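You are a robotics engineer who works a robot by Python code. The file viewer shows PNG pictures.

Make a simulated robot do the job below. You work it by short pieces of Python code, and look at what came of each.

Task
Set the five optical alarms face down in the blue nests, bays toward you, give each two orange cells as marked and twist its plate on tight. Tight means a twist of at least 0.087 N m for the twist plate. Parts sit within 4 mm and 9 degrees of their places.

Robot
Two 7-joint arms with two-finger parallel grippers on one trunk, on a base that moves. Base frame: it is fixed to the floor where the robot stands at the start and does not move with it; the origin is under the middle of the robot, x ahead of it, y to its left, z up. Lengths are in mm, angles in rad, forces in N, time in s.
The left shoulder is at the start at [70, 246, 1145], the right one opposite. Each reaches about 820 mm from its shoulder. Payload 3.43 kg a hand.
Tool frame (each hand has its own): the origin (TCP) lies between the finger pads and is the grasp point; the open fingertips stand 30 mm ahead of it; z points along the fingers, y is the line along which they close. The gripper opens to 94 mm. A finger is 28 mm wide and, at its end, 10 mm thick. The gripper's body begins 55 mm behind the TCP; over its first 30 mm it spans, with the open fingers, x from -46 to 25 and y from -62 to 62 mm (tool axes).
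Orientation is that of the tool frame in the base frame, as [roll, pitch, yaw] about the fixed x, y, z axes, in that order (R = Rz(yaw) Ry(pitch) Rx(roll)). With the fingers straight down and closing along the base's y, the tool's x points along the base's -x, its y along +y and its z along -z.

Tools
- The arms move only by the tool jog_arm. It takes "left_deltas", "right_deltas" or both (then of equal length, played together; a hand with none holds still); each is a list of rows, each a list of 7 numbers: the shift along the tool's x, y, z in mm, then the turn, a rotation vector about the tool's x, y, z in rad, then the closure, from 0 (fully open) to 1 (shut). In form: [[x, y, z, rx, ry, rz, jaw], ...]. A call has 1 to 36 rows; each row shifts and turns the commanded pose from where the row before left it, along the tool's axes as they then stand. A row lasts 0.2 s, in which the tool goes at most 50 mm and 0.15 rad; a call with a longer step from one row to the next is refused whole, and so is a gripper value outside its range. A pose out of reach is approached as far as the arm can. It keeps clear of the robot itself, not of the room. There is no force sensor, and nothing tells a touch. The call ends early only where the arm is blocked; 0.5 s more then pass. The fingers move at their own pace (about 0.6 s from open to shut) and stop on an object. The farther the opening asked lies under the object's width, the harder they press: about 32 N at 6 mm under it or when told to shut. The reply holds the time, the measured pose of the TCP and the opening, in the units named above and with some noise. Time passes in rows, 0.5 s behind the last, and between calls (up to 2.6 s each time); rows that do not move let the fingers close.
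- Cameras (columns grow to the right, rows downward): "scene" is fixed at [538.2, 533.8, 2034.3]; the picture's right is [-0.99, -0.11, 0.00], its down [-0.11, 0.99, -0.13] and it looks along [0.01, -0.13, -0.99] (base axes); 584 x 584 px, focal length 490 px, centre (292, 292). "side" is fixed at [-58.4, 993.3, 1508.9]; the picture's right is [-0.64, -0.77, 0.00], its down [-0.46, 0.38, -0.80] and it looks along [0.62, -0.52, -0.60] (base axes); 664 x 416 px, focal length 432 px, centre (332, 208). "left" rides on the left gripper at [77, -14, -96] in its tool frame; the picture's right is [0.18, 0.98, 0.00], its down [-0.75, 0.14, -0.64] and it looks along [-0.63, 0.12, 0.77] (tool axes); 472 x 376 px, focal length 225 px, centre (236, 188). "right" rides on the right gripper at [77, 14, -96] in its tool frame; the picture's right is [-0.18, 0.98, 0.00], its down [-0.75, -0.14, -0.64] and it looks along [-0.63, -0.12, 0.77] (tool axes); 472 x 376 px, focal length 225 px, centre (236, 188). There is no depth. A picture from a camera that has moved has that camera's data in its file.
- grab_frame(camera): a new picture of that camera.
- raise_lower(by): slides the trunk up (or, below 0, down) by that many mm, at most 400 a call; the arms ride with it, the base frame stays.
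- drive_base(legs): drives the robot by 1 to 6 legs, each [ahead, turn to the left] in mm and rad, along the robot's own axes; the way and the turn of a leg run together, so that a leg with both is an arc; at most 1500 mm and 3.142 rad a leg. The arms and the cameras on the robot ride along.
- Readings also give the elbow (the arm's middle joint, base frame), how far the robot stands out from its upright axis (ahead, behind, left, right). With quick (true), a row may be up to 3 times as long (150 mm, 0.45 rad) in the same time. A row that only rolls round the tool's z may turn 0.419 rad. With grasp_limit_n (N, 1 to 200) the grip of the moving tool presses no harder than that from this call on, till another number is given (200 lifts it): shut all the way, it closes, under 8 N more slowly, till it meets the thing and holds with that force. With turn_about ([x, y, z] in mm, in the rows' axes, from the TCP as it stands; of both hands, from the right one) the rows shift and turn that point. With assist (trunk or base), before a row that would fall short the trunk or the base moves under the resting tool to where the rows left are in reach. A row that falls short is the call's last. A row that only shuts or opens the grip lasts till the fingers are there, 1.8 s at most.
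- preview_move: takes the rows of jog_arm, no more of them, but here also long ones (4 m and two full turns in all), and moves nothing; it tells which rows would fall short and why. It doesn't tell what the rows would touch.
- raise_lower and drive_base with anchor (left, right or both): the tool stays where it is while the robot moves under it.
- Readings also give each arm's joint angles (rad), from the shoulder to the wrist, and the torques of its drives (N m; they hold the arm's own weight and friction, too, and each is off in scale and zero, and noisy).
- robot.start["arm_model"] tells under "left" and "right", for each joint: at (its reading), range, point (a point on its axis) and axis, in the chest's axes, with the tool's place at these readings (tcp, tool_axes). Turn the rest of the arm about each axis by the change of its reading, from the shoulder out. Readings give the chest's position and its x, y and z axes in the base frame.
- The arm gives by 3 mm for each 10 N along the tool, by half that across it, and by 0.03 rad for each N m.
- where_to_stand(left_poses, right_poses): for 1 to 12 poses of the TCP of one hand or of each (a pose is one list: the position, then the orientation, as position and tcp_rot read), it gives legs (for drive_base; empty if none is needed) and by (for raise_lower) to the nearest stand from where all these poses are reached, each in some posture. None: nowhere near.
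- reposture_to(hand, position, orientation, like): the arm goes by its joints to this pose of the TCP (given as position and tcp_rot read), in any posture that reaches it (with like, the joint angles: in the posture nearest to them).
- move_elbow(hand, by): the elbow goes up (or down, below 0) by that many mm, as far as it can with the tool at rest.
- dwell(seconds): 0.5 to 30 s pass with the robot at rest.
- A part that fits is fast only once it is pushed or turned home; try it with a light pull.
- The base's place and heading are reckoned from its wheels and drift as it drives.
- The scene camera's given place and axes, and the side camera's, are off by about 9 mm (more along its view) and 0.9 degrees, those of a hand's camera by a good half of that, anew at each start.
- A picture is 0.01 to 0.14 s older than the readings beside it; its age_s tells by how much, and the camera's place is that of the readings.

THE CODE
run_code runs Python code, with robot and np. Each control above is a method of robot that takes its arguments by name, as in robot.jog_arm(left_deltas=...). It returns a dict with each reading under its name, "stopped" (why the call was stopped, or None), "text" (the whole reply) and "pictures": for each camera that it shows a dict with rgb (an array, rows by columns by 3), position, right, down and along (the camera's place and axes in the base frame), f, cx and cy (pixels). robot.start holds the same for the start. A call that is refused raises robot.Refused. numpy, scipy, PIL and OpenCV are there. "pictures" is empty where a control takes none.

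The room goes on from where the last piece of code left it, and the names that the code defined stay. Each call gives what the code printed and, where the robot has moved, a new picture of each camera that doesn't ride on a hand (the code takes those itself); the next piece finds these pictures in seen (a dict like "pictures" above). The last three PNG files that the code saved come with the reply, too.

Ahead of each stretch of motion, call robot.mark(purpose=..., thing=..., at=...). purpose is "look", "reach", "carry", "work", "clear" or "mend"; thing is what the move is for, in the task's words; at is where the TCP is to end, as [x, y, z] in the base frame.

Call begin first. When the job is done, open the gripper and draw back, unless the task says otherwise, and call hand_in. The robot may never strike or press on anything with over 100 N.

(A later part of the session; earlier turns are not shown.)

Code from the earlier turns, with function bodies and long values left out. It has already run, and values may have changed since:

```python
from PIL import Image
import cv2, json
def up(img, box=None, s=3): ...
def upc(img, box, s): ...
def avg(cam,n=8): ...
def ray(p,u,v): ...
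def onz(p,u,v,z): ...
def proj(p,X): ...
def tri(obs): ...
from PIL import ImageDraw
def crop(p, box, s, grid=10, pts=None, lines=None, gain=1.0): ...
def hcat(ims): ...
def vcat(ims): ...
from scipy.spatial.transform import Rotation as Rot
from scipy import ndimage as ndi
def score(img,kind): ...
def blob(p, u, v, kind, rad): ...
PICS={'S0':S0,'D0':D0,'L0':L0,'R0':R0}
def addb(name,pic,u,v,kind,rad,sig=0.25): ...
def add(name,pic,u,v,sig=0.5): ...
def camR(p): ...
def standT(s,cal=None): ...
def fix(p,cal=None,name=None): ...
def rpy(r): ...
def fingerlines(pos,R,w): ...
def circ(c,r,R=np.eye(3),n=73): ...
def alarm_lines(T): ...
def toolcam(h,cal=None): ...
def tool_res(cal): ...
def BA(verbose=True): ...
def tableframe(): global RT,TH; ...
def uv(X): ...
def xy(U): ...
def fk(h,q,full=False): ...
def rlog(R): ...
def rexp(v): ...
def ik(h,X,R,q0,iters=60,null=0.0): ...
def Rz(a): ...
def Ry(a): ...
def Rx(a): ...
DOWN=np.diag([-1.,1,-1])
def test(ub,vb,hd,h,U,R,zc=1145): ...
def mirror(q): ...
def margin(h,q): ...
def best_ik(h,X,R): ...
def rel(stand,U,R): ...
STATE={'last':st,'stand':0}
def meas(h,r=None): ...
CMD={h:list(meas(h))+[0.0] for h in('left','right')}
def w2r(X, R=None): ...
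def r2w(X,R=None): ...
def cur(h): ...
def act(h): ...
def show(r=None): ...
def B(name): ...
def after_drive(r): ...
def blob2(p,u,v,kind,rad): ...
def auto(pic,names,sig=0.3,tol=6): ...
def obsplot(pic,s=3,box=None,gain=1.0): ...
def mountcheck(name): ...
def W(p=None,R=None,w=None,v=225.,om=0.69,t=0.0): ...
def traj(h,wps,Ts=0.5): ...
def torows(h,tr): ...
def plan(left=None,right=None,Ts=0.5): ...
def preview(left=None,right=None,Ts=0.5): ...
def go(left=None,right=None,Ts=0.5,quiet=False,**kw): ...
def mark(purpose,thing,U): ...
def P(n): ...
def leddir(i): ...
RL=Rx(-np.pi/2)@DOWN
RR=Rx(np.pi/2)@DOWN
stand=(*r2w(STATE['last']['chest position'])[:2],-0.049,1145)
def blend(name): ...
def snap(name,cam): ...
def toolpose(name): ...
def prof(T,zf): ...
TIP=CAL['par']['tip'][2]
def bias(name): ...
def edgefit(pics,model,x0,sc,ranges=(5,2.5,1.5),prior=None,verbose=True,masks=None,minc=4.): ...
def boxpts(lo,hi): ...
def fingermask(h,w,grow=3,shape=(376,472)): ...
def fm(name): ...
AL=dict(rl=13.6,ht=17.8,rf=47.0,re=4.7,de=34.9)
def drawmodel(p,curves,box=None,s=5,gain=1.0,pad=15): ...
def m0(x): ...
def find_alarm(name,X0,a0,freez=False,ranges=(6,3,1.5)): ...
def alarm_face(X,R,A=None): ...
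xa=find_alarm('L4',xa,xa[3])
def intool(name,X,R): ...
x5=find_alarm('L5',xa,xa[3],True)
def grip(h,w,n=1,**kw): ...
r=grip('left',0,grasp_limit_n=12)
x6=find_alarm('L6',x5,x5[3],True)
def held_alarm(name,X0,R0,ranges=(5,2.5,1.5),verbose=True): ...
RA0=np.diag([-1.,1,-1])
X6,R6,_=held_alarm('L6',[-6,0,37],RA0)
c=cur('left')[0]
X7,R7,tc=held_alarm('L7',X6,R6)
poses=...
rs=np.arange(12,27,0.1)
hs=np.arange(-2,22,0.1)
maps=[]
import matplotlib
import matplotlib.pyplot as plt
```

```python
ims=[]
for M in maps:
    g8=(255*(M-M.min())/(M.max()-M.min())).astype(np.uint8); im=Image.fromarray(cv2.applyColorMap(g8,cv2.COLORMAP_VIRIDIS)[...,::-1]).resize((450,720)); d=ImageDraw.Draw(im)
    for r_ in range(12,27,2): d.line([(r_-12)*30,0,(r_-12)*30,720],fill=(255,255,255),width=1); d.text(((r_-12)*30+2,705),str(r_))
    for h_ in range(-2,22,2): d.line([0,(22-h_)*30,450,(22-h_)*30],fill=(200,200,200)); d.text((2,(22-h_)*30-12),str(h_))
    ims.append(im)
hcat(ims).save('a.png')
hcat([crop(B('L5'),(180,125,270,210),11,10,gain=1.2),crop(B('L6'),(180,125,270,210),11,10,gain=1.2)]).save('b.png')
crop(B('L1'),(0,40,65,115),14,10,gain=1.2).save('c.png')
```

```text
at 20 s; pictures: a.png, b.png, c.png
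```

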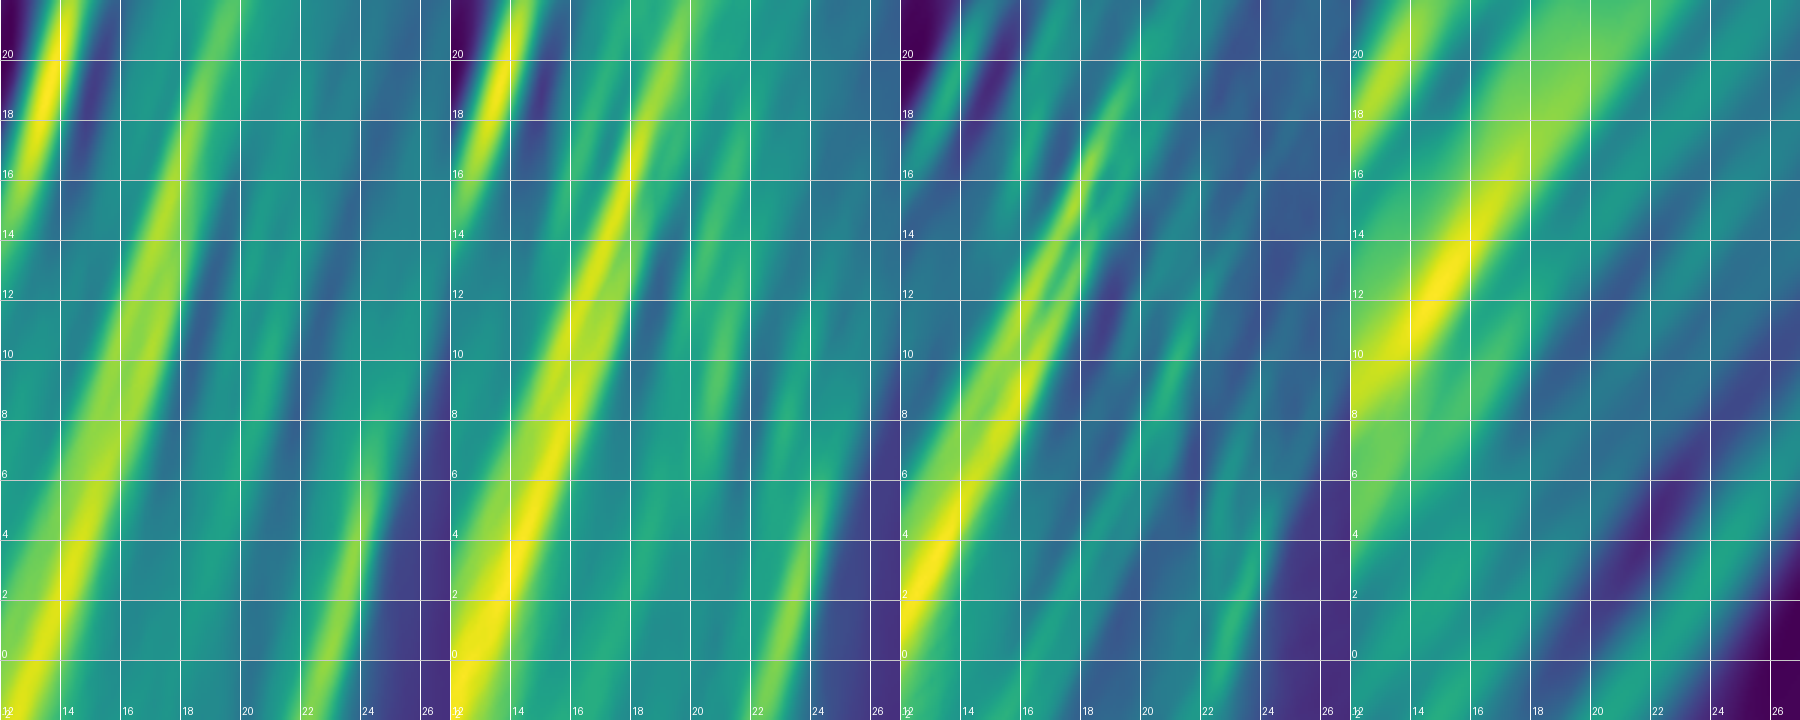

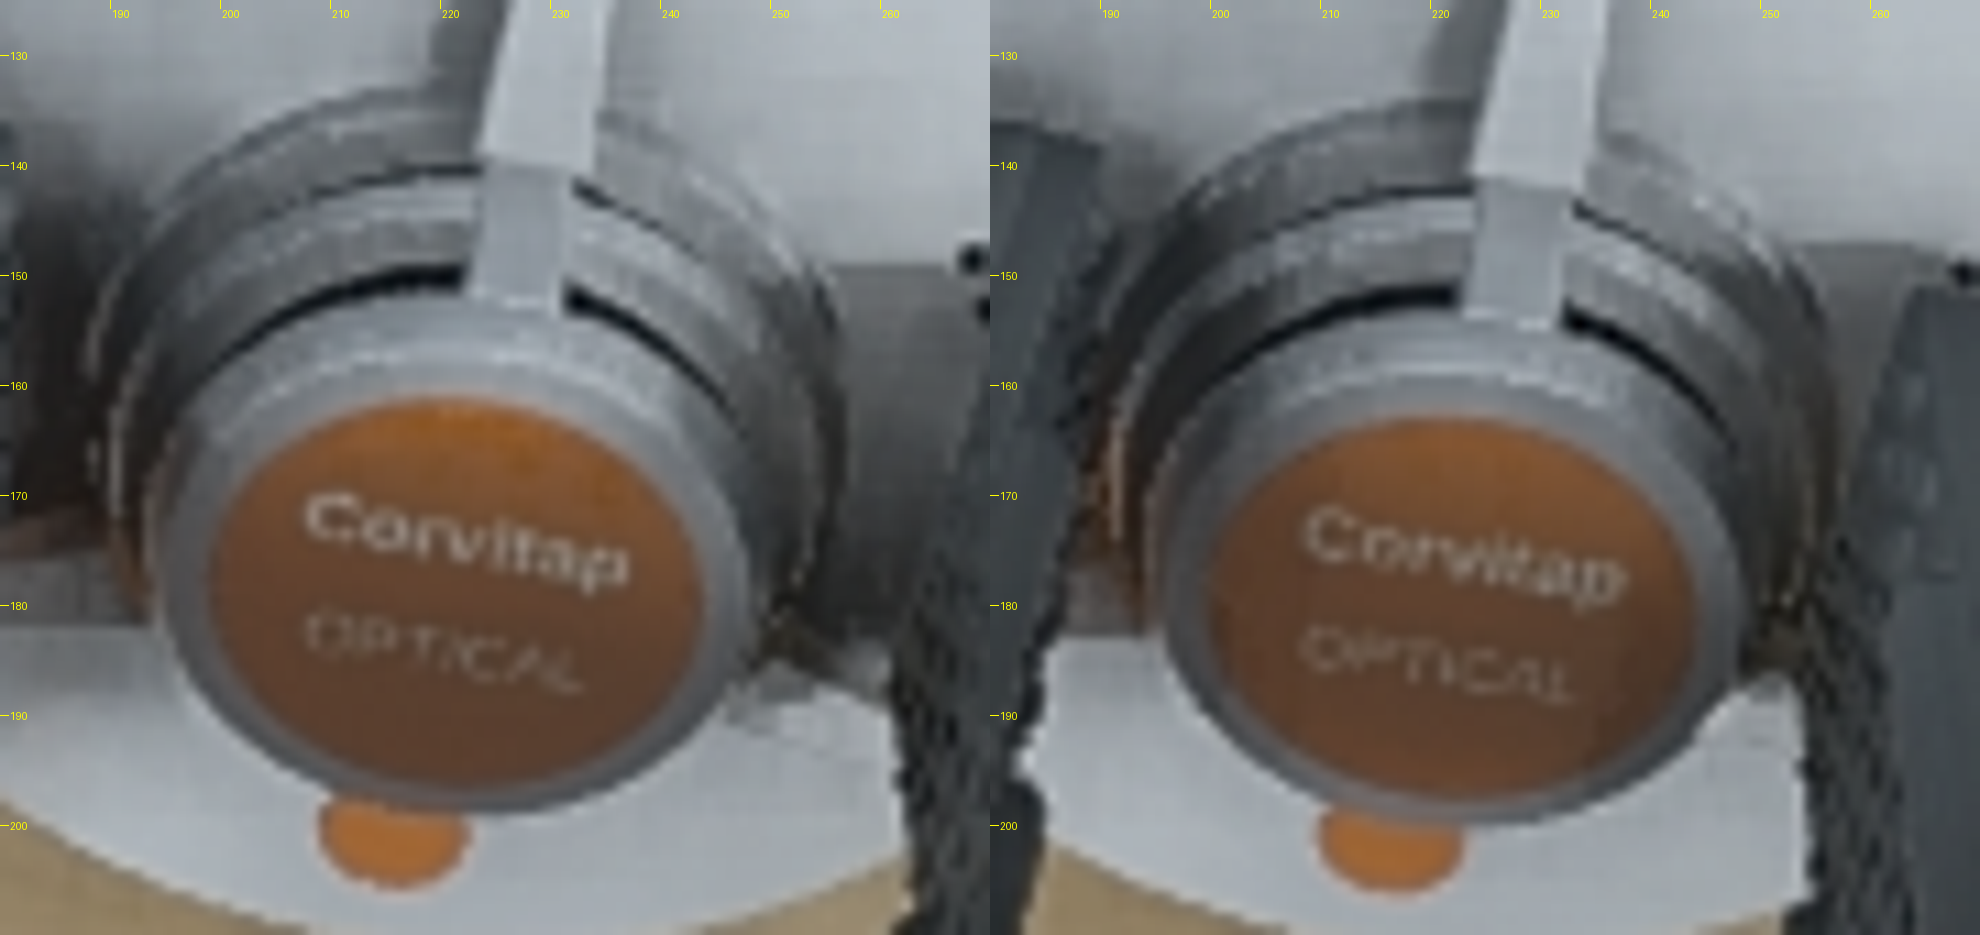

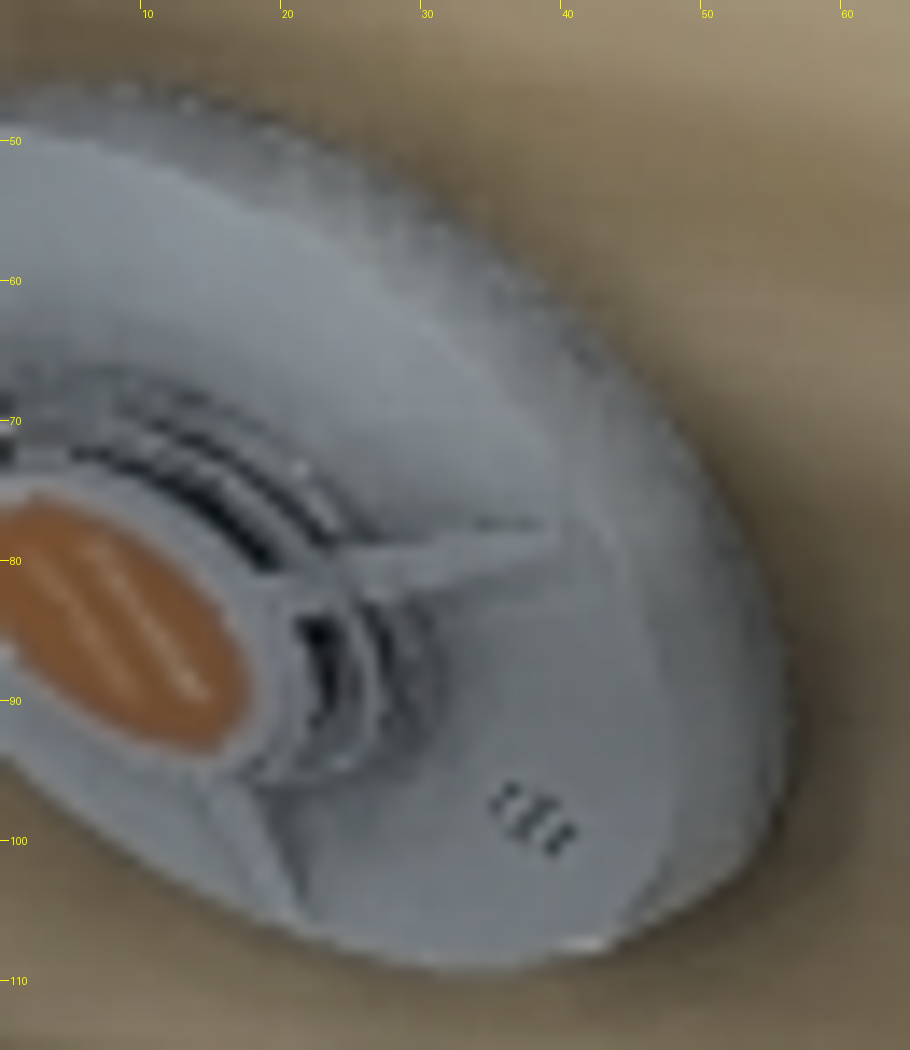

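```python
snap('L8','left');snap('D8','side')
def fm(name): p=PICS[name]; return fingermask(p['cam'],p.get('w',p['read'][p['cam']+'_grip_width'])) if p['cam'] in CMD else None
PICS['L8']['w']=0
x8=find_alarm('L8',x6,x6[3]); print(x8,x6,bias('L8'),bias('L6'),bias('L5'))
for n in('D4','D5','D6','D8'): print(n,blob2(PICS[n],254.8,257.3,'orange',3.5))
a=PICS['D6']['rgb'].astype(int);b_=PICS['D8']['rgb'].astype(int)
hcat([drawmodel(B('L8'),alarm_face(x8[:3],Rz(x8[3])),(130,50,330,240),5),crop(np.clip(128+3*(a-b_),0,255).astype(np.uint8),(235,205,305,290),11,10)]).save('a.png')
```

```text
edgefit n 93 of 210 med px 0.1
[706.10188289 472.89718208 869.0990064    0.15624787] [706.43908462 472.95545676 868.54977726   0.15621192] [ 1.41310533 -0.6510944   0.81573593] [ 2.2959487  -0.87711637  1.20228441] [ 2.63304836 -0.091987    1.22798727]
D4 (array([251.80029991, 254.51863753]), np.float64(54.02777777777778))
D5 (array([255.02353442, 255.27059515]), np.float64(114.19444444444444))
D6 (array([255.19117647, 257.46895425]), np.float64(9.916666666666666))
D8 (array([256.09618292, 257.40419501]), np.float64(12.25))
at 20 s; pictures: a.png
```

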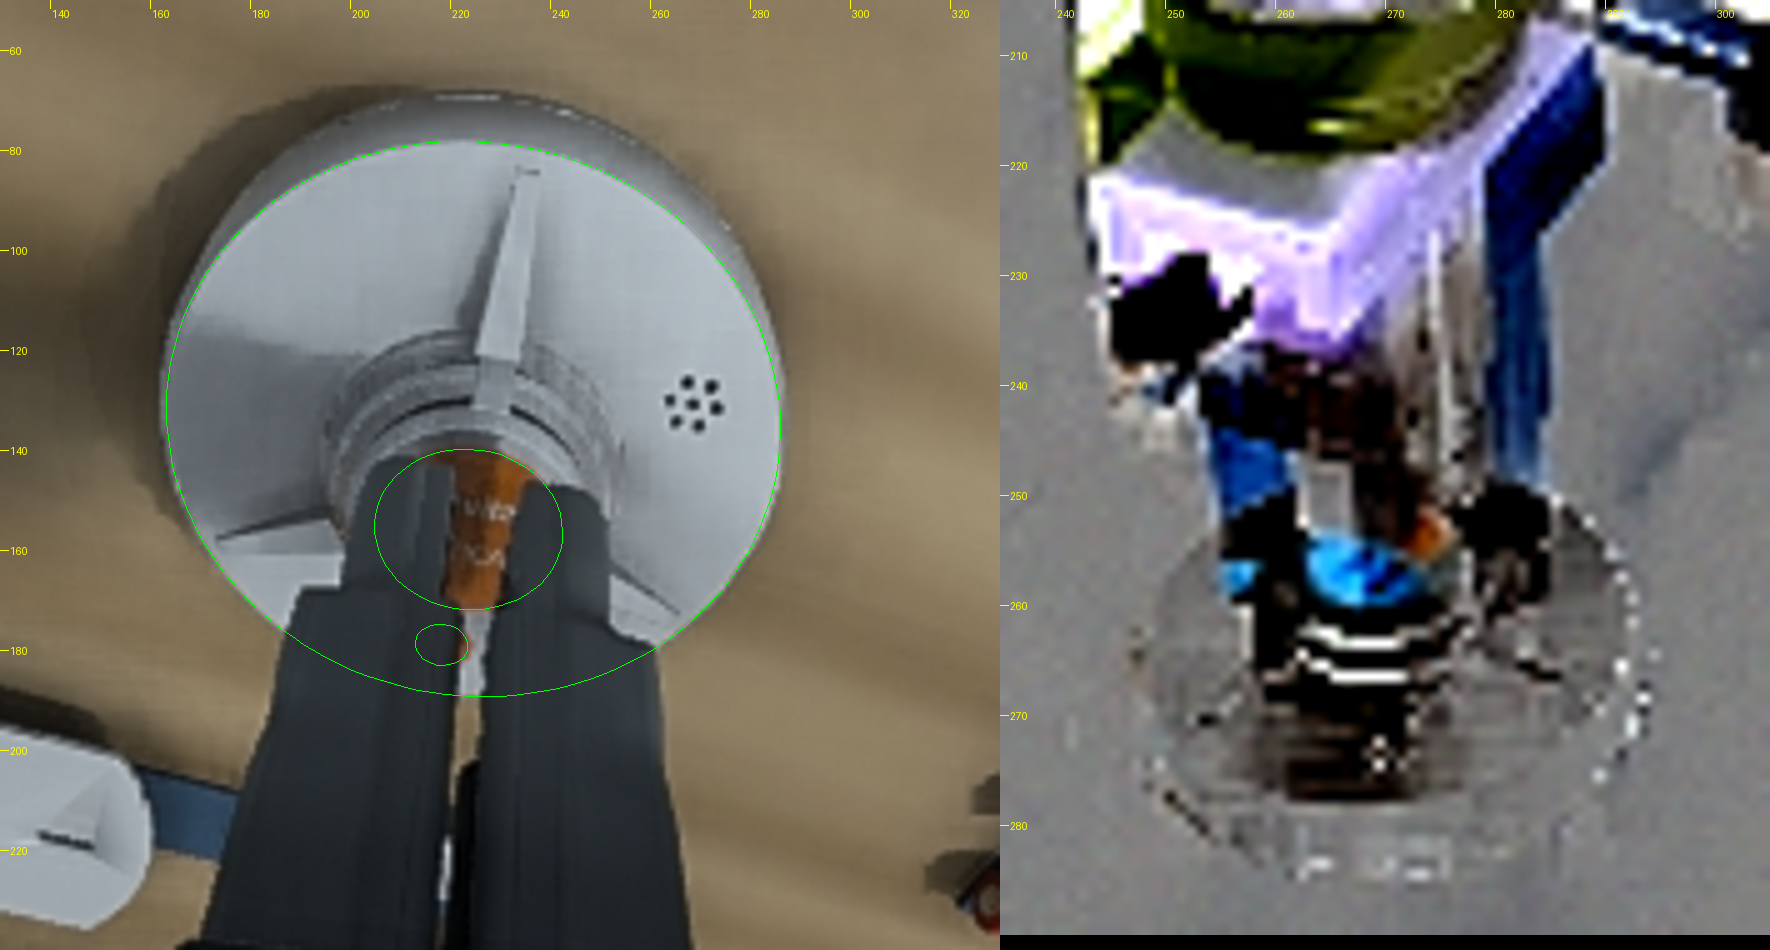

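```python
b=(bias('L8')+bias('L6')+bias('L5'))/3
Xt,Rt=toolpose('L8'); rel8=x8[:3]-Xt
Rg=Rz(x8[3])@DOWN; g=cur('left')[0]+rel8+[0,0,5.0+TIP]+Rg[:,0]*7.5; print(g)
mark('mend','optical alarm 1',g)
c=cur('left')[0]
go(left=[W(c+[0,0,1],w=62,t=0.5),W(g+[0,0,18],Rg,60,v=40),W(g,Rg,54,v=50)],Ts=0.3,grasp_limit_n=200)
snap('L9','left'); X9,R9,tc=held_alarm('L9',[-7.5,0,34],RA0); print(X9,rlog(R9@RA0.T),STATE['last']['left_joint torques'])
r=grip('left',37); print(r['left_joint torques'])
snap('L10','left');snap('D10','side'); X10,R10,tc=held_alarm('L10',X9,R9); print(X10,rlog(R10@RA0.T))
hcat([drawmodel(tc,alarm_face(X10,R10),(130,60,350,240),5),crop(B('D10'),(235,205,305,290),11,10)]).save('a.png')
```

```text
[697.2801417  472.38117979 902.41324824]
left bench [698.3 471.7 902. ] err [ 1.  -0.7 -0.4] [-0.001 -0.     0.002] w 54.3 q [ 2.51 -0.09 -0.2   2.01  0.54 -0.65 -0.06] elb [ 507.  407. 1362.]
right bench [ 593.4  211.  1125.1] err [0.5 0.  0.9] [-0.    -0.     0.001] w 94.1 q [ 2.14  0.28  1.54  1.8   1.52  1.91 -2.25] elb [ 532. -123. 1296.]
t 22.7 stopped None chest [167.3, 253.2, 1144.9]
edgefit n 164 of 210 med px 0.18
[-7.5815948   0.27731412 33.2840958 ] [-0.00148391 -0.00320387  0.00261202] [12.79, -1.0, -1.62, -4.2, -0.09, 0.01, -0.02]
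left bench [698.2 471.7 902.5] err [ 0.9 -0.7  0.1] [-0.001 -0.     0.002] w 45.4 q [ 2.52 -0.09 -0.2   2.01  0.54 -0.65 -0.06] elb [ 507.  407. 1362.]
right bench [ 593.4  211.  1125. ] err [0.5 0.  0.8] [-0.    -0.     0.001] w 94.1 q [ 2.14  0.28  1.54  1.8   1.52  1.91 -2.25] elb [ 532. -123. 1296.]
t 23.3 stopped None chest [167.3, 253.2, 1144.8]
[12.89, -0.95, -1.53, -4.44, -0.06, 0.08, -0.07]
edgefit n 161 of 210 med px 0.2
[-7.45596612  0.36357868 33.62590136] [-0.00410584 -0.00207797  0.00562324]
at 23 s; pictures: scene, side, a.png
```

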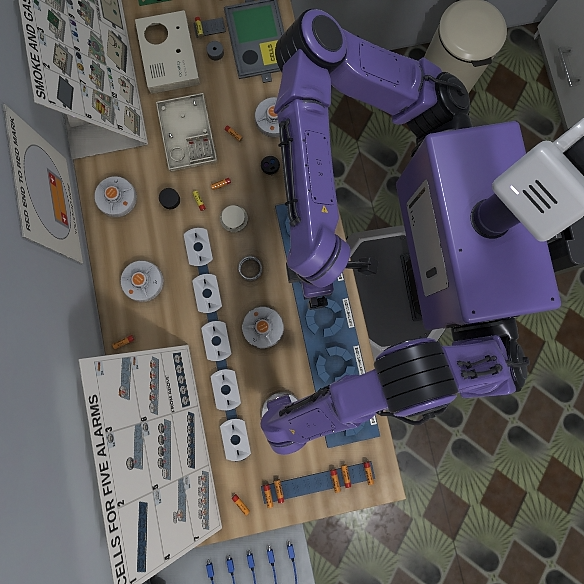

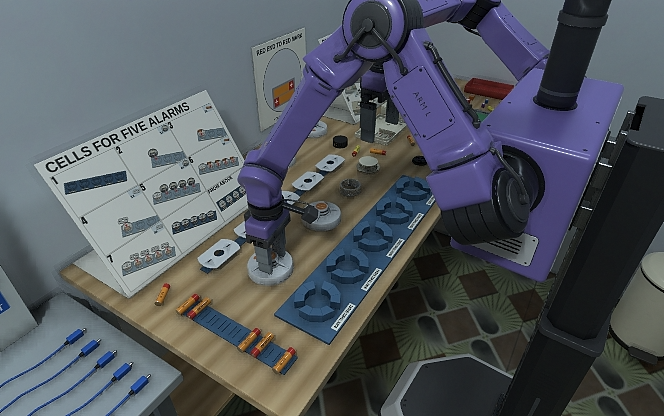

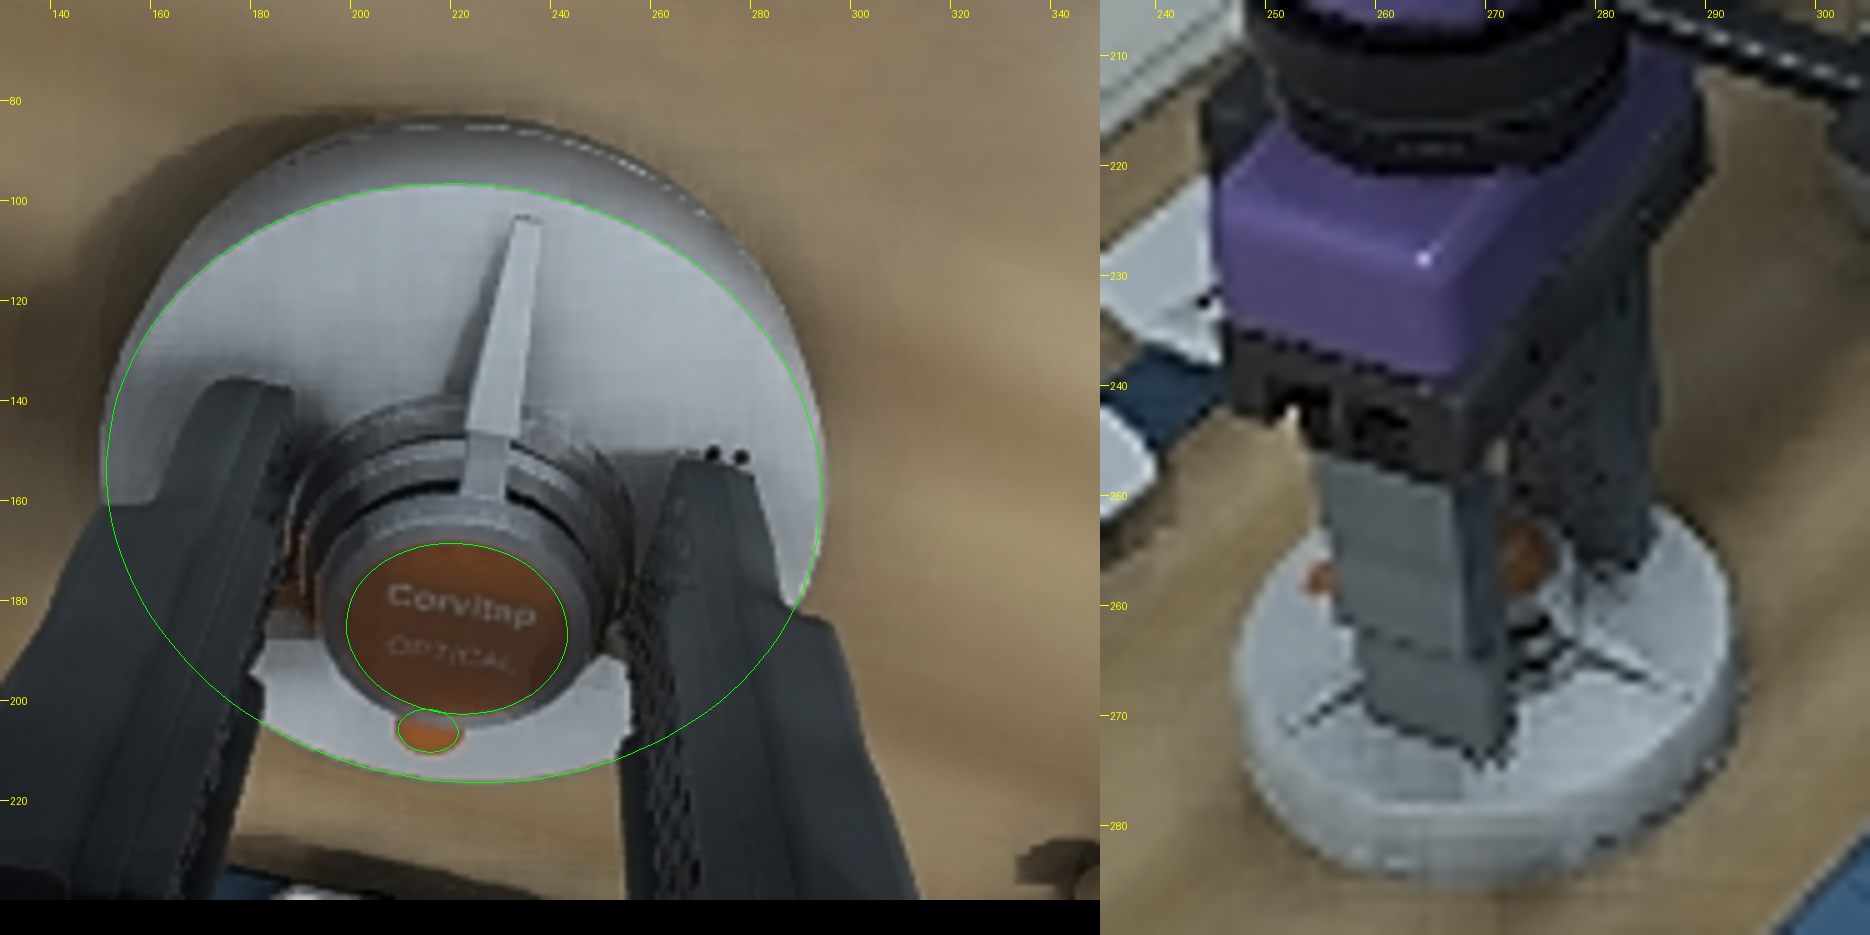

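```python
c=cur('left')[0]
mark('carry','optical alarm 1',c+[0,0,10])
r=go(left=[W(c+[0,0,10],v=20)],Ts=0.3); print(r['left_joint torques'])
snap('L11','left');snap('D11','side'); X11,R11,tc=held_alarm('L11',X10,R10); print(X11,rlog(R11@RA0.T))
hcat([drawmodel(tc,alarm_face(X11,R11),(130,60,350,240),5),crop(B('D11'),(235,205,305,290),11,10)]).save('a.png')
```

```text
left bench [698.  473.2 913.1] err [0.8 0.8 0.7] [-0.001 -0.     0.002] w 45.4 q [ 2.54 -0.1  -0.21  2.02  0.54 -0.67 -0.05] elb [ 502.  405. 1366.]
right bench [ 593.5  211.1 1125. ] err [0.7 0.2 0.8] [-0.001  0.     0.001] w 94.1 q [ 2.14  0.28  1.54  1.8   1.52  1.91 -2.25] elb [ 532. -123. 1296.]
t 24.6 stopped None chest [167.3, 253.4, 1144.8]
[13.31, -1.52, -1.7, -5.17, -0.04, -0.09, -0.01]
edgefit n 161 of 210 med px 0.2
[-7.41664725  0.41995933 33.56591809] [-0.00595127 -0.00206068  0.00618518]
at 25 s; pictures: scene, side, a.png
```

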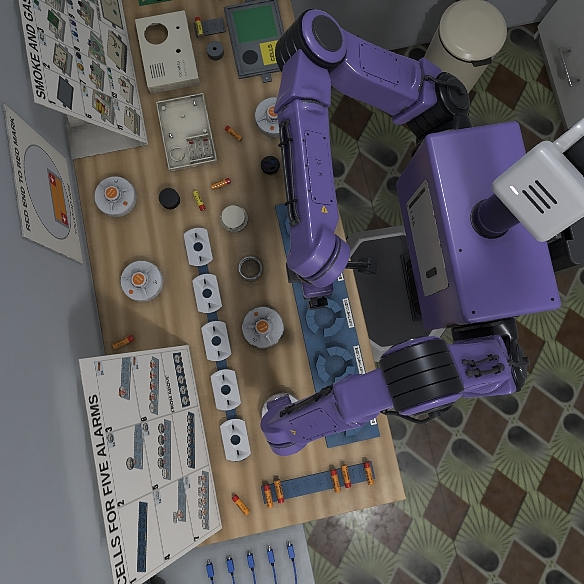

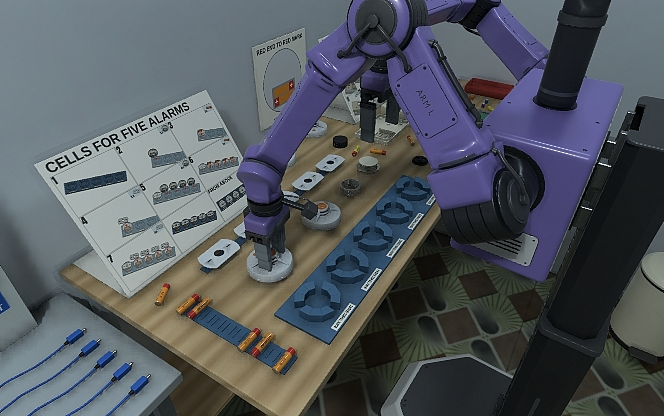

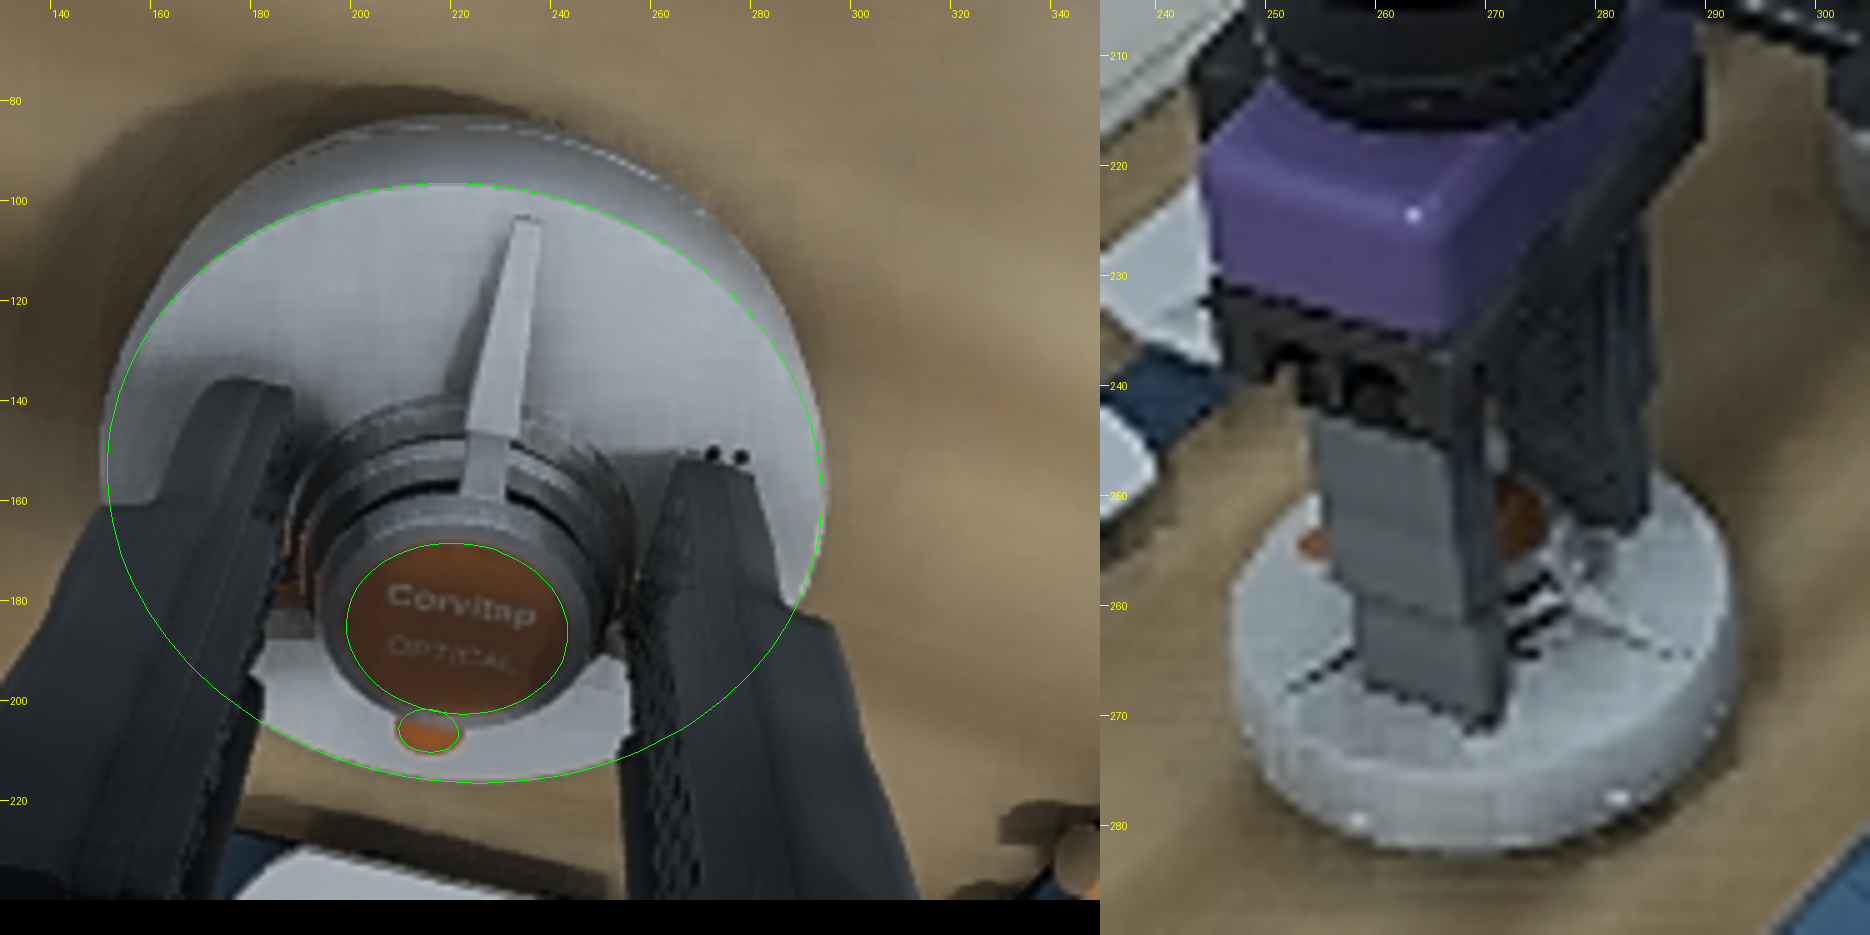

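```python
c,Rc=cur('left')
HL=np.array([665,255,1000.]); HR=np.array([668,125,1000.])
wl=[W(c+[0,-5,45],v=100),W(HL,RL,om=0.6)]
wr=[W(HR,RR,om=0.6,w=80)]
preview(left=wl,right=wr,Ts=0.6)
T,n=plan(wl,wr,0.6)
for h in T:
    q=np.array(STATE['last'][h+'_joint angles'])
    for k,(U,R,j) in enumerate(T[h]):
        q,e1,e2=ik(h,*rel(stand,U,R),q,15,0.03)
    print(h,np.round(q,2),e1,np.round(fk(h,q,True)[2][3]))
```

```text
19 rows: right hand would fall short: row 15 (row 15: joint 3, 7 at its end (1 is at the shoulder); short by 9.0 mm and 0.07 rad; another posture of the arm reaches the last pose; with assist the robot looks for a place from which the rows are in reach)
left [ 2.04  0.94  0.57  2.04  1.02 -0.97 -0.72] 3.26540580689313e-13 [244. 471.  61.]
right [ 0.41  0.76  2.55  2.01  1.88  1.03 -2.98] 16.993754517830887 [ 181. -433. -193.]
at 25 s; pictures: scene, side
```

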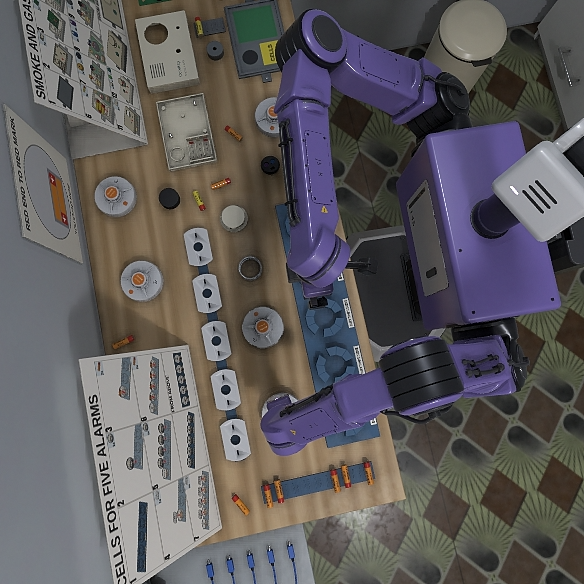

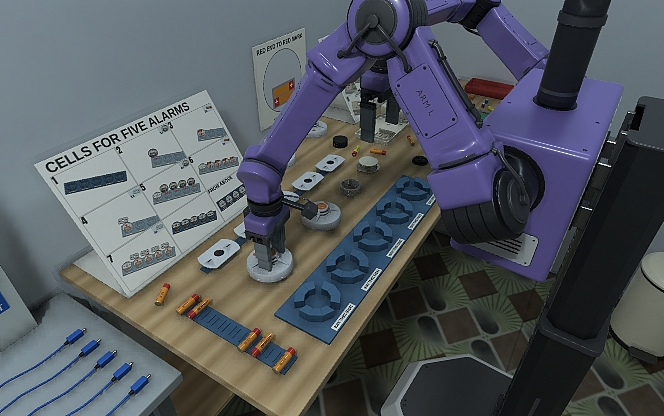

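```python
def mirror(q): return np.array(q)*[1,1,1,1,-1,-1,-1]
def follow(h,q,poses,null=0.05,n=10):
    x0,r0=fk(h,q); worst=0;mm=9
    for U,R in poses:
        X,Rc=rel(stand,U,R)
        for s in np.linspace(0,1,n+1)[1:]:
            q,e1,e2=ik(h,x0+(X-x0)*s,r0@rexp(rlog(r0.T@Rc)*s),q,14,null); worst=max(worst,e1+100*e2); mm=min(mm,margin(h,q))
        x0,r0=X,Rc
    return q,round(worst,1),round(mm,2)
for nm_,seed in(('pos',[2.04,0.94,0.57,2.04,-1.02,0.97,0.72]),('neg',[1.96,1.12,0.78,1.98,0.67,-1.07,-0.32])):
    q,e1,e2=ik('right',*rel(stand,HR,RR),seed,40,0.05); print(nm_,np.round(q,2),e1,np.round(fk('right',q,True)[2][3]))
    for N in(3,4,5):
        for yaw in(-np.pi/2,0,np.pi/2):
            q2,w_,mm=follow('right',q,[(HR+[0,30,0],RR@Rz(-yaw)),((565,506-115*(N-1),930),Rz(yaw)@DOWN)]); print('  N',N,round(yaw,1),np.round(q2,2),w_,mm)
    for nn,U in(('A5',(576,-242,900)),('l3',(739,-99,890))):
        q2,w_,mm=follow('right',q,[(U,DOWN)]); print('  ',nn,np.round(q2,2),w_,mm)
```

```text
pos [ 2.07  0.69  0.51  1.94 -2.53  1.14  1.8 ] 0.009643109725149491 [ 286. -420.   88.]
  N 3 -1.6 [ 2.54 -0.35  0.89  1.83 -0.19 -0.84  2.97] 63.3 0.02
  N 3 0 [ 2.86 -0.38  0.68  2.14 -2.55  0.56  2.98] 81.8 0.02
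  N 3 1.6 [ 2.88 -0.38  0.77  2.09 -2.84  0.58  1.84] 59.8 0.02
  N 4 -1.6 [ 2.56 -0.03  0.77  2.16 -0.47 -0.74  2.96] 67.7 0.02
  N 4 0 [ 2.93 -0.38  0.55  2.25 -2.68  0.62  2.98] 33.3 0.02
  N 4 1.6 [ 2.92 -0.38  0.62  2.23 -2.84  0.59  1.67] 16.2 0.02
  N 5 -1.6 [ 2.62  0.32  0.53  2.37 -0.73 -0.76  2.88] 67.0 0.02
  N 5 0 [ 2.94 -0.38  0.34  2.37 -2.7   0.6   2.83] 0.0 0.02
  N 5 1.6 [ 2.94 -0.38  0.34  2.37 -2.7   0.6   1.26] 0.0 0.02
   A5 [ 2.47 -0.09 -0.61  2.18 -2.47  0.69  1.7 ] 0.0 0.13
   l3 [ 2.28 -0.38 -0.37  1.72 -2.6   0.92  2.27] 0.0 0.02
neg [ 1.79  0.92  0.88  1.94  0.79 -0.93 -0.53] 9.377326908927324e-05 [ 263. -463.   24.]
  N 3 -1.6 [ 2.59 -0.38  0.87  1.83 -0.1  -0.82  2.9 ] 0.0 0.02
  N 3 0 [ 2.58 -0.38  0.88  1.83 -0.11 -0.82  1.34] 0.0 0.02
  N 3 1.6 [ 2.58 -0.38  0.88  1.83 -0.11 -0.82 -0.23] 0.0 0.03
  N 4 -1.6 [ 2.86 -0.38  0.65  2.16  0.39 -0.63  2.21] 0.0 0.03
  N 4 0 [ 2.86 -0.37  0.65  2.16  0.37 -0.63  0.65] 0.0 0.03
  N 4 1.6 [ 2.77 -0.26  0.67  2.16  0.08 -0.62 -0.68] 0.0 0.14
  N 5 -1.6 [ 2.91 -0.3   0.35  2.37  0.56 -0.55  1.7 ] 0.0 0.06
  N 5 0 [ 2.86 -0.18  0.37  2.37  0.28 -0.52  0.36] 0.0 0.11
  N 5 1.6 [ 2.77  0.03  0.42  2.37 -0.24 -0.54 -0.75] 0.0 0.14
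   A5 [ 2.8   0.51 -0.41  2.18 -0.47 -0.6   0.08] 0.0 0.08
   l3 [ 2.36  0.15  0.05  1.72 -0.03 -0.76  0.26] 0.0 0.55
at 25 s; pictures: none, as the robot has not moved
```

```python
def chest():
    r=STATE['last']; return r2w(np.array(r['chest position']),np.array(r['chest axes']).T)
def jointpath(h,q1,n=11):
    q0=np.array(STATE['last'][h+'_joint angles']); c,Rc=chest()
    for s in np.linspace(0,1,n):
        x,R,pts,ax=fk(h,q0+(np.array(q1)-q0)*s,True); print(round(s,1),np.round(c+Rc@x),'z',np.round(Rc@R[:,2],2),'wrist',np.round(c+Rc@pts[5]),'elb',np.round(c+Rc@pts[3]))
qt,_,_=ik('right',*rel(stand,HR,RR),[1.9,0.9,0.8,1.94,0.85,-0.95,-0.55],40,0.0); print(qt)
jointpath('right',qt)
```

```text
[ 1.85315007  0.88774915  0.80466829  1.94064804  0.86769616 -0.95875878 -0.57294362]
0.0 [ 594.  211. 1125.] z [-0.  0. -1.] wrist [ 594.  211. 1315.] elb [ 533. -119. 1299.]
0.1 [ 654.  216. 1105.] z [ 0.17  0.14 -0.97] wrist [ 621.  188. 1290.] elb [ 534. -136. 1288.]
0.2 [ 706.  216. 1091.] z [ 0.32  0.28 -0.91] wrist [ 645.  164. 1263.] elb [ 534. -153. 1277.]
0.3 [ 748.  214. 1081.] z [ 0.44  0.4  -0.8 ] wrist [ 664.  137. 1233.] elb [ 533. -170. 1265.]
0.4 [ 777.  209. 1073.] z [ 0.51  0.52 -0.68] wrist [ 680.  109. 1202.] elb [ 530. -187. 1253.]
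0.5 [ 793.  202. 1065.] z [ 0.54  0.64 -0.55] wrist [ 691.   81. 1169.] elb [ 526. -203. 1240.]
0.6 [ 794.  194. 1056.] z [ 0.51  0.75 -0.42] wrist [ 697.   51. 1135.] elb [ 520. -219. 1228.]
0.7 [ 781.  183. 1045.] z [ 0.44  0.85 -0.3 ] wrist [ 698.   22. 1101.] elb [ 512. -234. 1216.]
0.8 [ 755.  168. 1031.] z [ 0.32  0.93 -0.19] wrist [ 694.   -8. 1067.] elb [ 503. -248. 1204.]
0.9 [ 718.  150. 1016.] z [ 0.17  0.98 -0.09] wrist [ 685.  -37. 1033.] elb [ 493. -262. 1192.]
1.0 [ 670.  126. 1000.] z [-0.  1. -0.] wrist [ 670.  -64. 1000.] elb [ 481. -275. 1181.]
at 25 s; pictures: none, as the robot has not moved
```

```python
def repost(h,U,R,like):
    X,Rr=w2r(np.array(U,float),R)
    r=robot.reposture_to(hand=h,position=[float(x) for x in X],orientation=[float(x) for x in Rot.from_matrix(Rr).as_euler('xyz')],like=[float(x) for x in like])
    STATE['last']=r; CMD[h][0],CMD[h][1]=X,Rr; show(); return r
mark('reach','optical alarm 1',HR)
r=repost('right',HR,RR,qt)
preview(left=wl,Ts=0.6)
mark('carry','optical alarm 1',HL)
go(left=wl,Ts=0.6)
snap('L12','left');snap('R12','right');snap('D12','side');snap('S12','scene'); X12,R12,tc=held_alarm('L12',X11,R11); print(X12,rlog(R12@RA0.T))
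hcat([crop(B('L12'),(0,0,472,376),2,20),crop(B('R12'),(0,0,472,376),2,20)]).save('a.png')
crop(B('R12'),(150,50,320,200),10,10,gain=1.3).save('b.png')
```

```text
left bench [698.  473.2 913.3] err [0.8 0.8 0.9] [-0.001 -0.     0.002] w 45.4 q [ 2.54 -0.1  -0.21  2.02  0.54 -0.68 -0.05] elb [ 500.  408. 1367.]
right bench [667.7 125.1 998.1] err [-0.3  0.1 -1.9] [ 0.003  0.004 -0.001] w 94.1 q [ 1.85  0.89  0.81  1.95  0.87 -0.95 -0.58] elb [ 481. -276. 1178.]
t 28.4 stopped None chest [167.3, 253.3, 1144.4]
19 rows: every row is in reach
left bench [ 665.9  254.7 1003.2] err [ 0.9 -0.4  3.2] [-0.001 -0.002  0.005] w 36.7 q [ 2.09  0.9   0.51  2.05  1.09 -1.   -0.75] elb [ 501.  647. 1217.]
right bench [668.2 124.9 998.1] err [ 0.2 -0.1 -1.9] [ 0.004  0.004 -0.001] w 94.1 q [ 1.84  0.89  0.81  1.95  0.87 -0.95 -0.58] elb [ 481. -276. 1178.]
t 32.7 stopped None chest [167.1, 253.2, 1144.5]
edgefit n 54 of 210 med px 0.27
[-10.96915668   2.27766121  41.03774107] [-0.22782312 -0.04009202 -0.04253836]
at 33 s; pictures: scene, side, a.png, b.png
```

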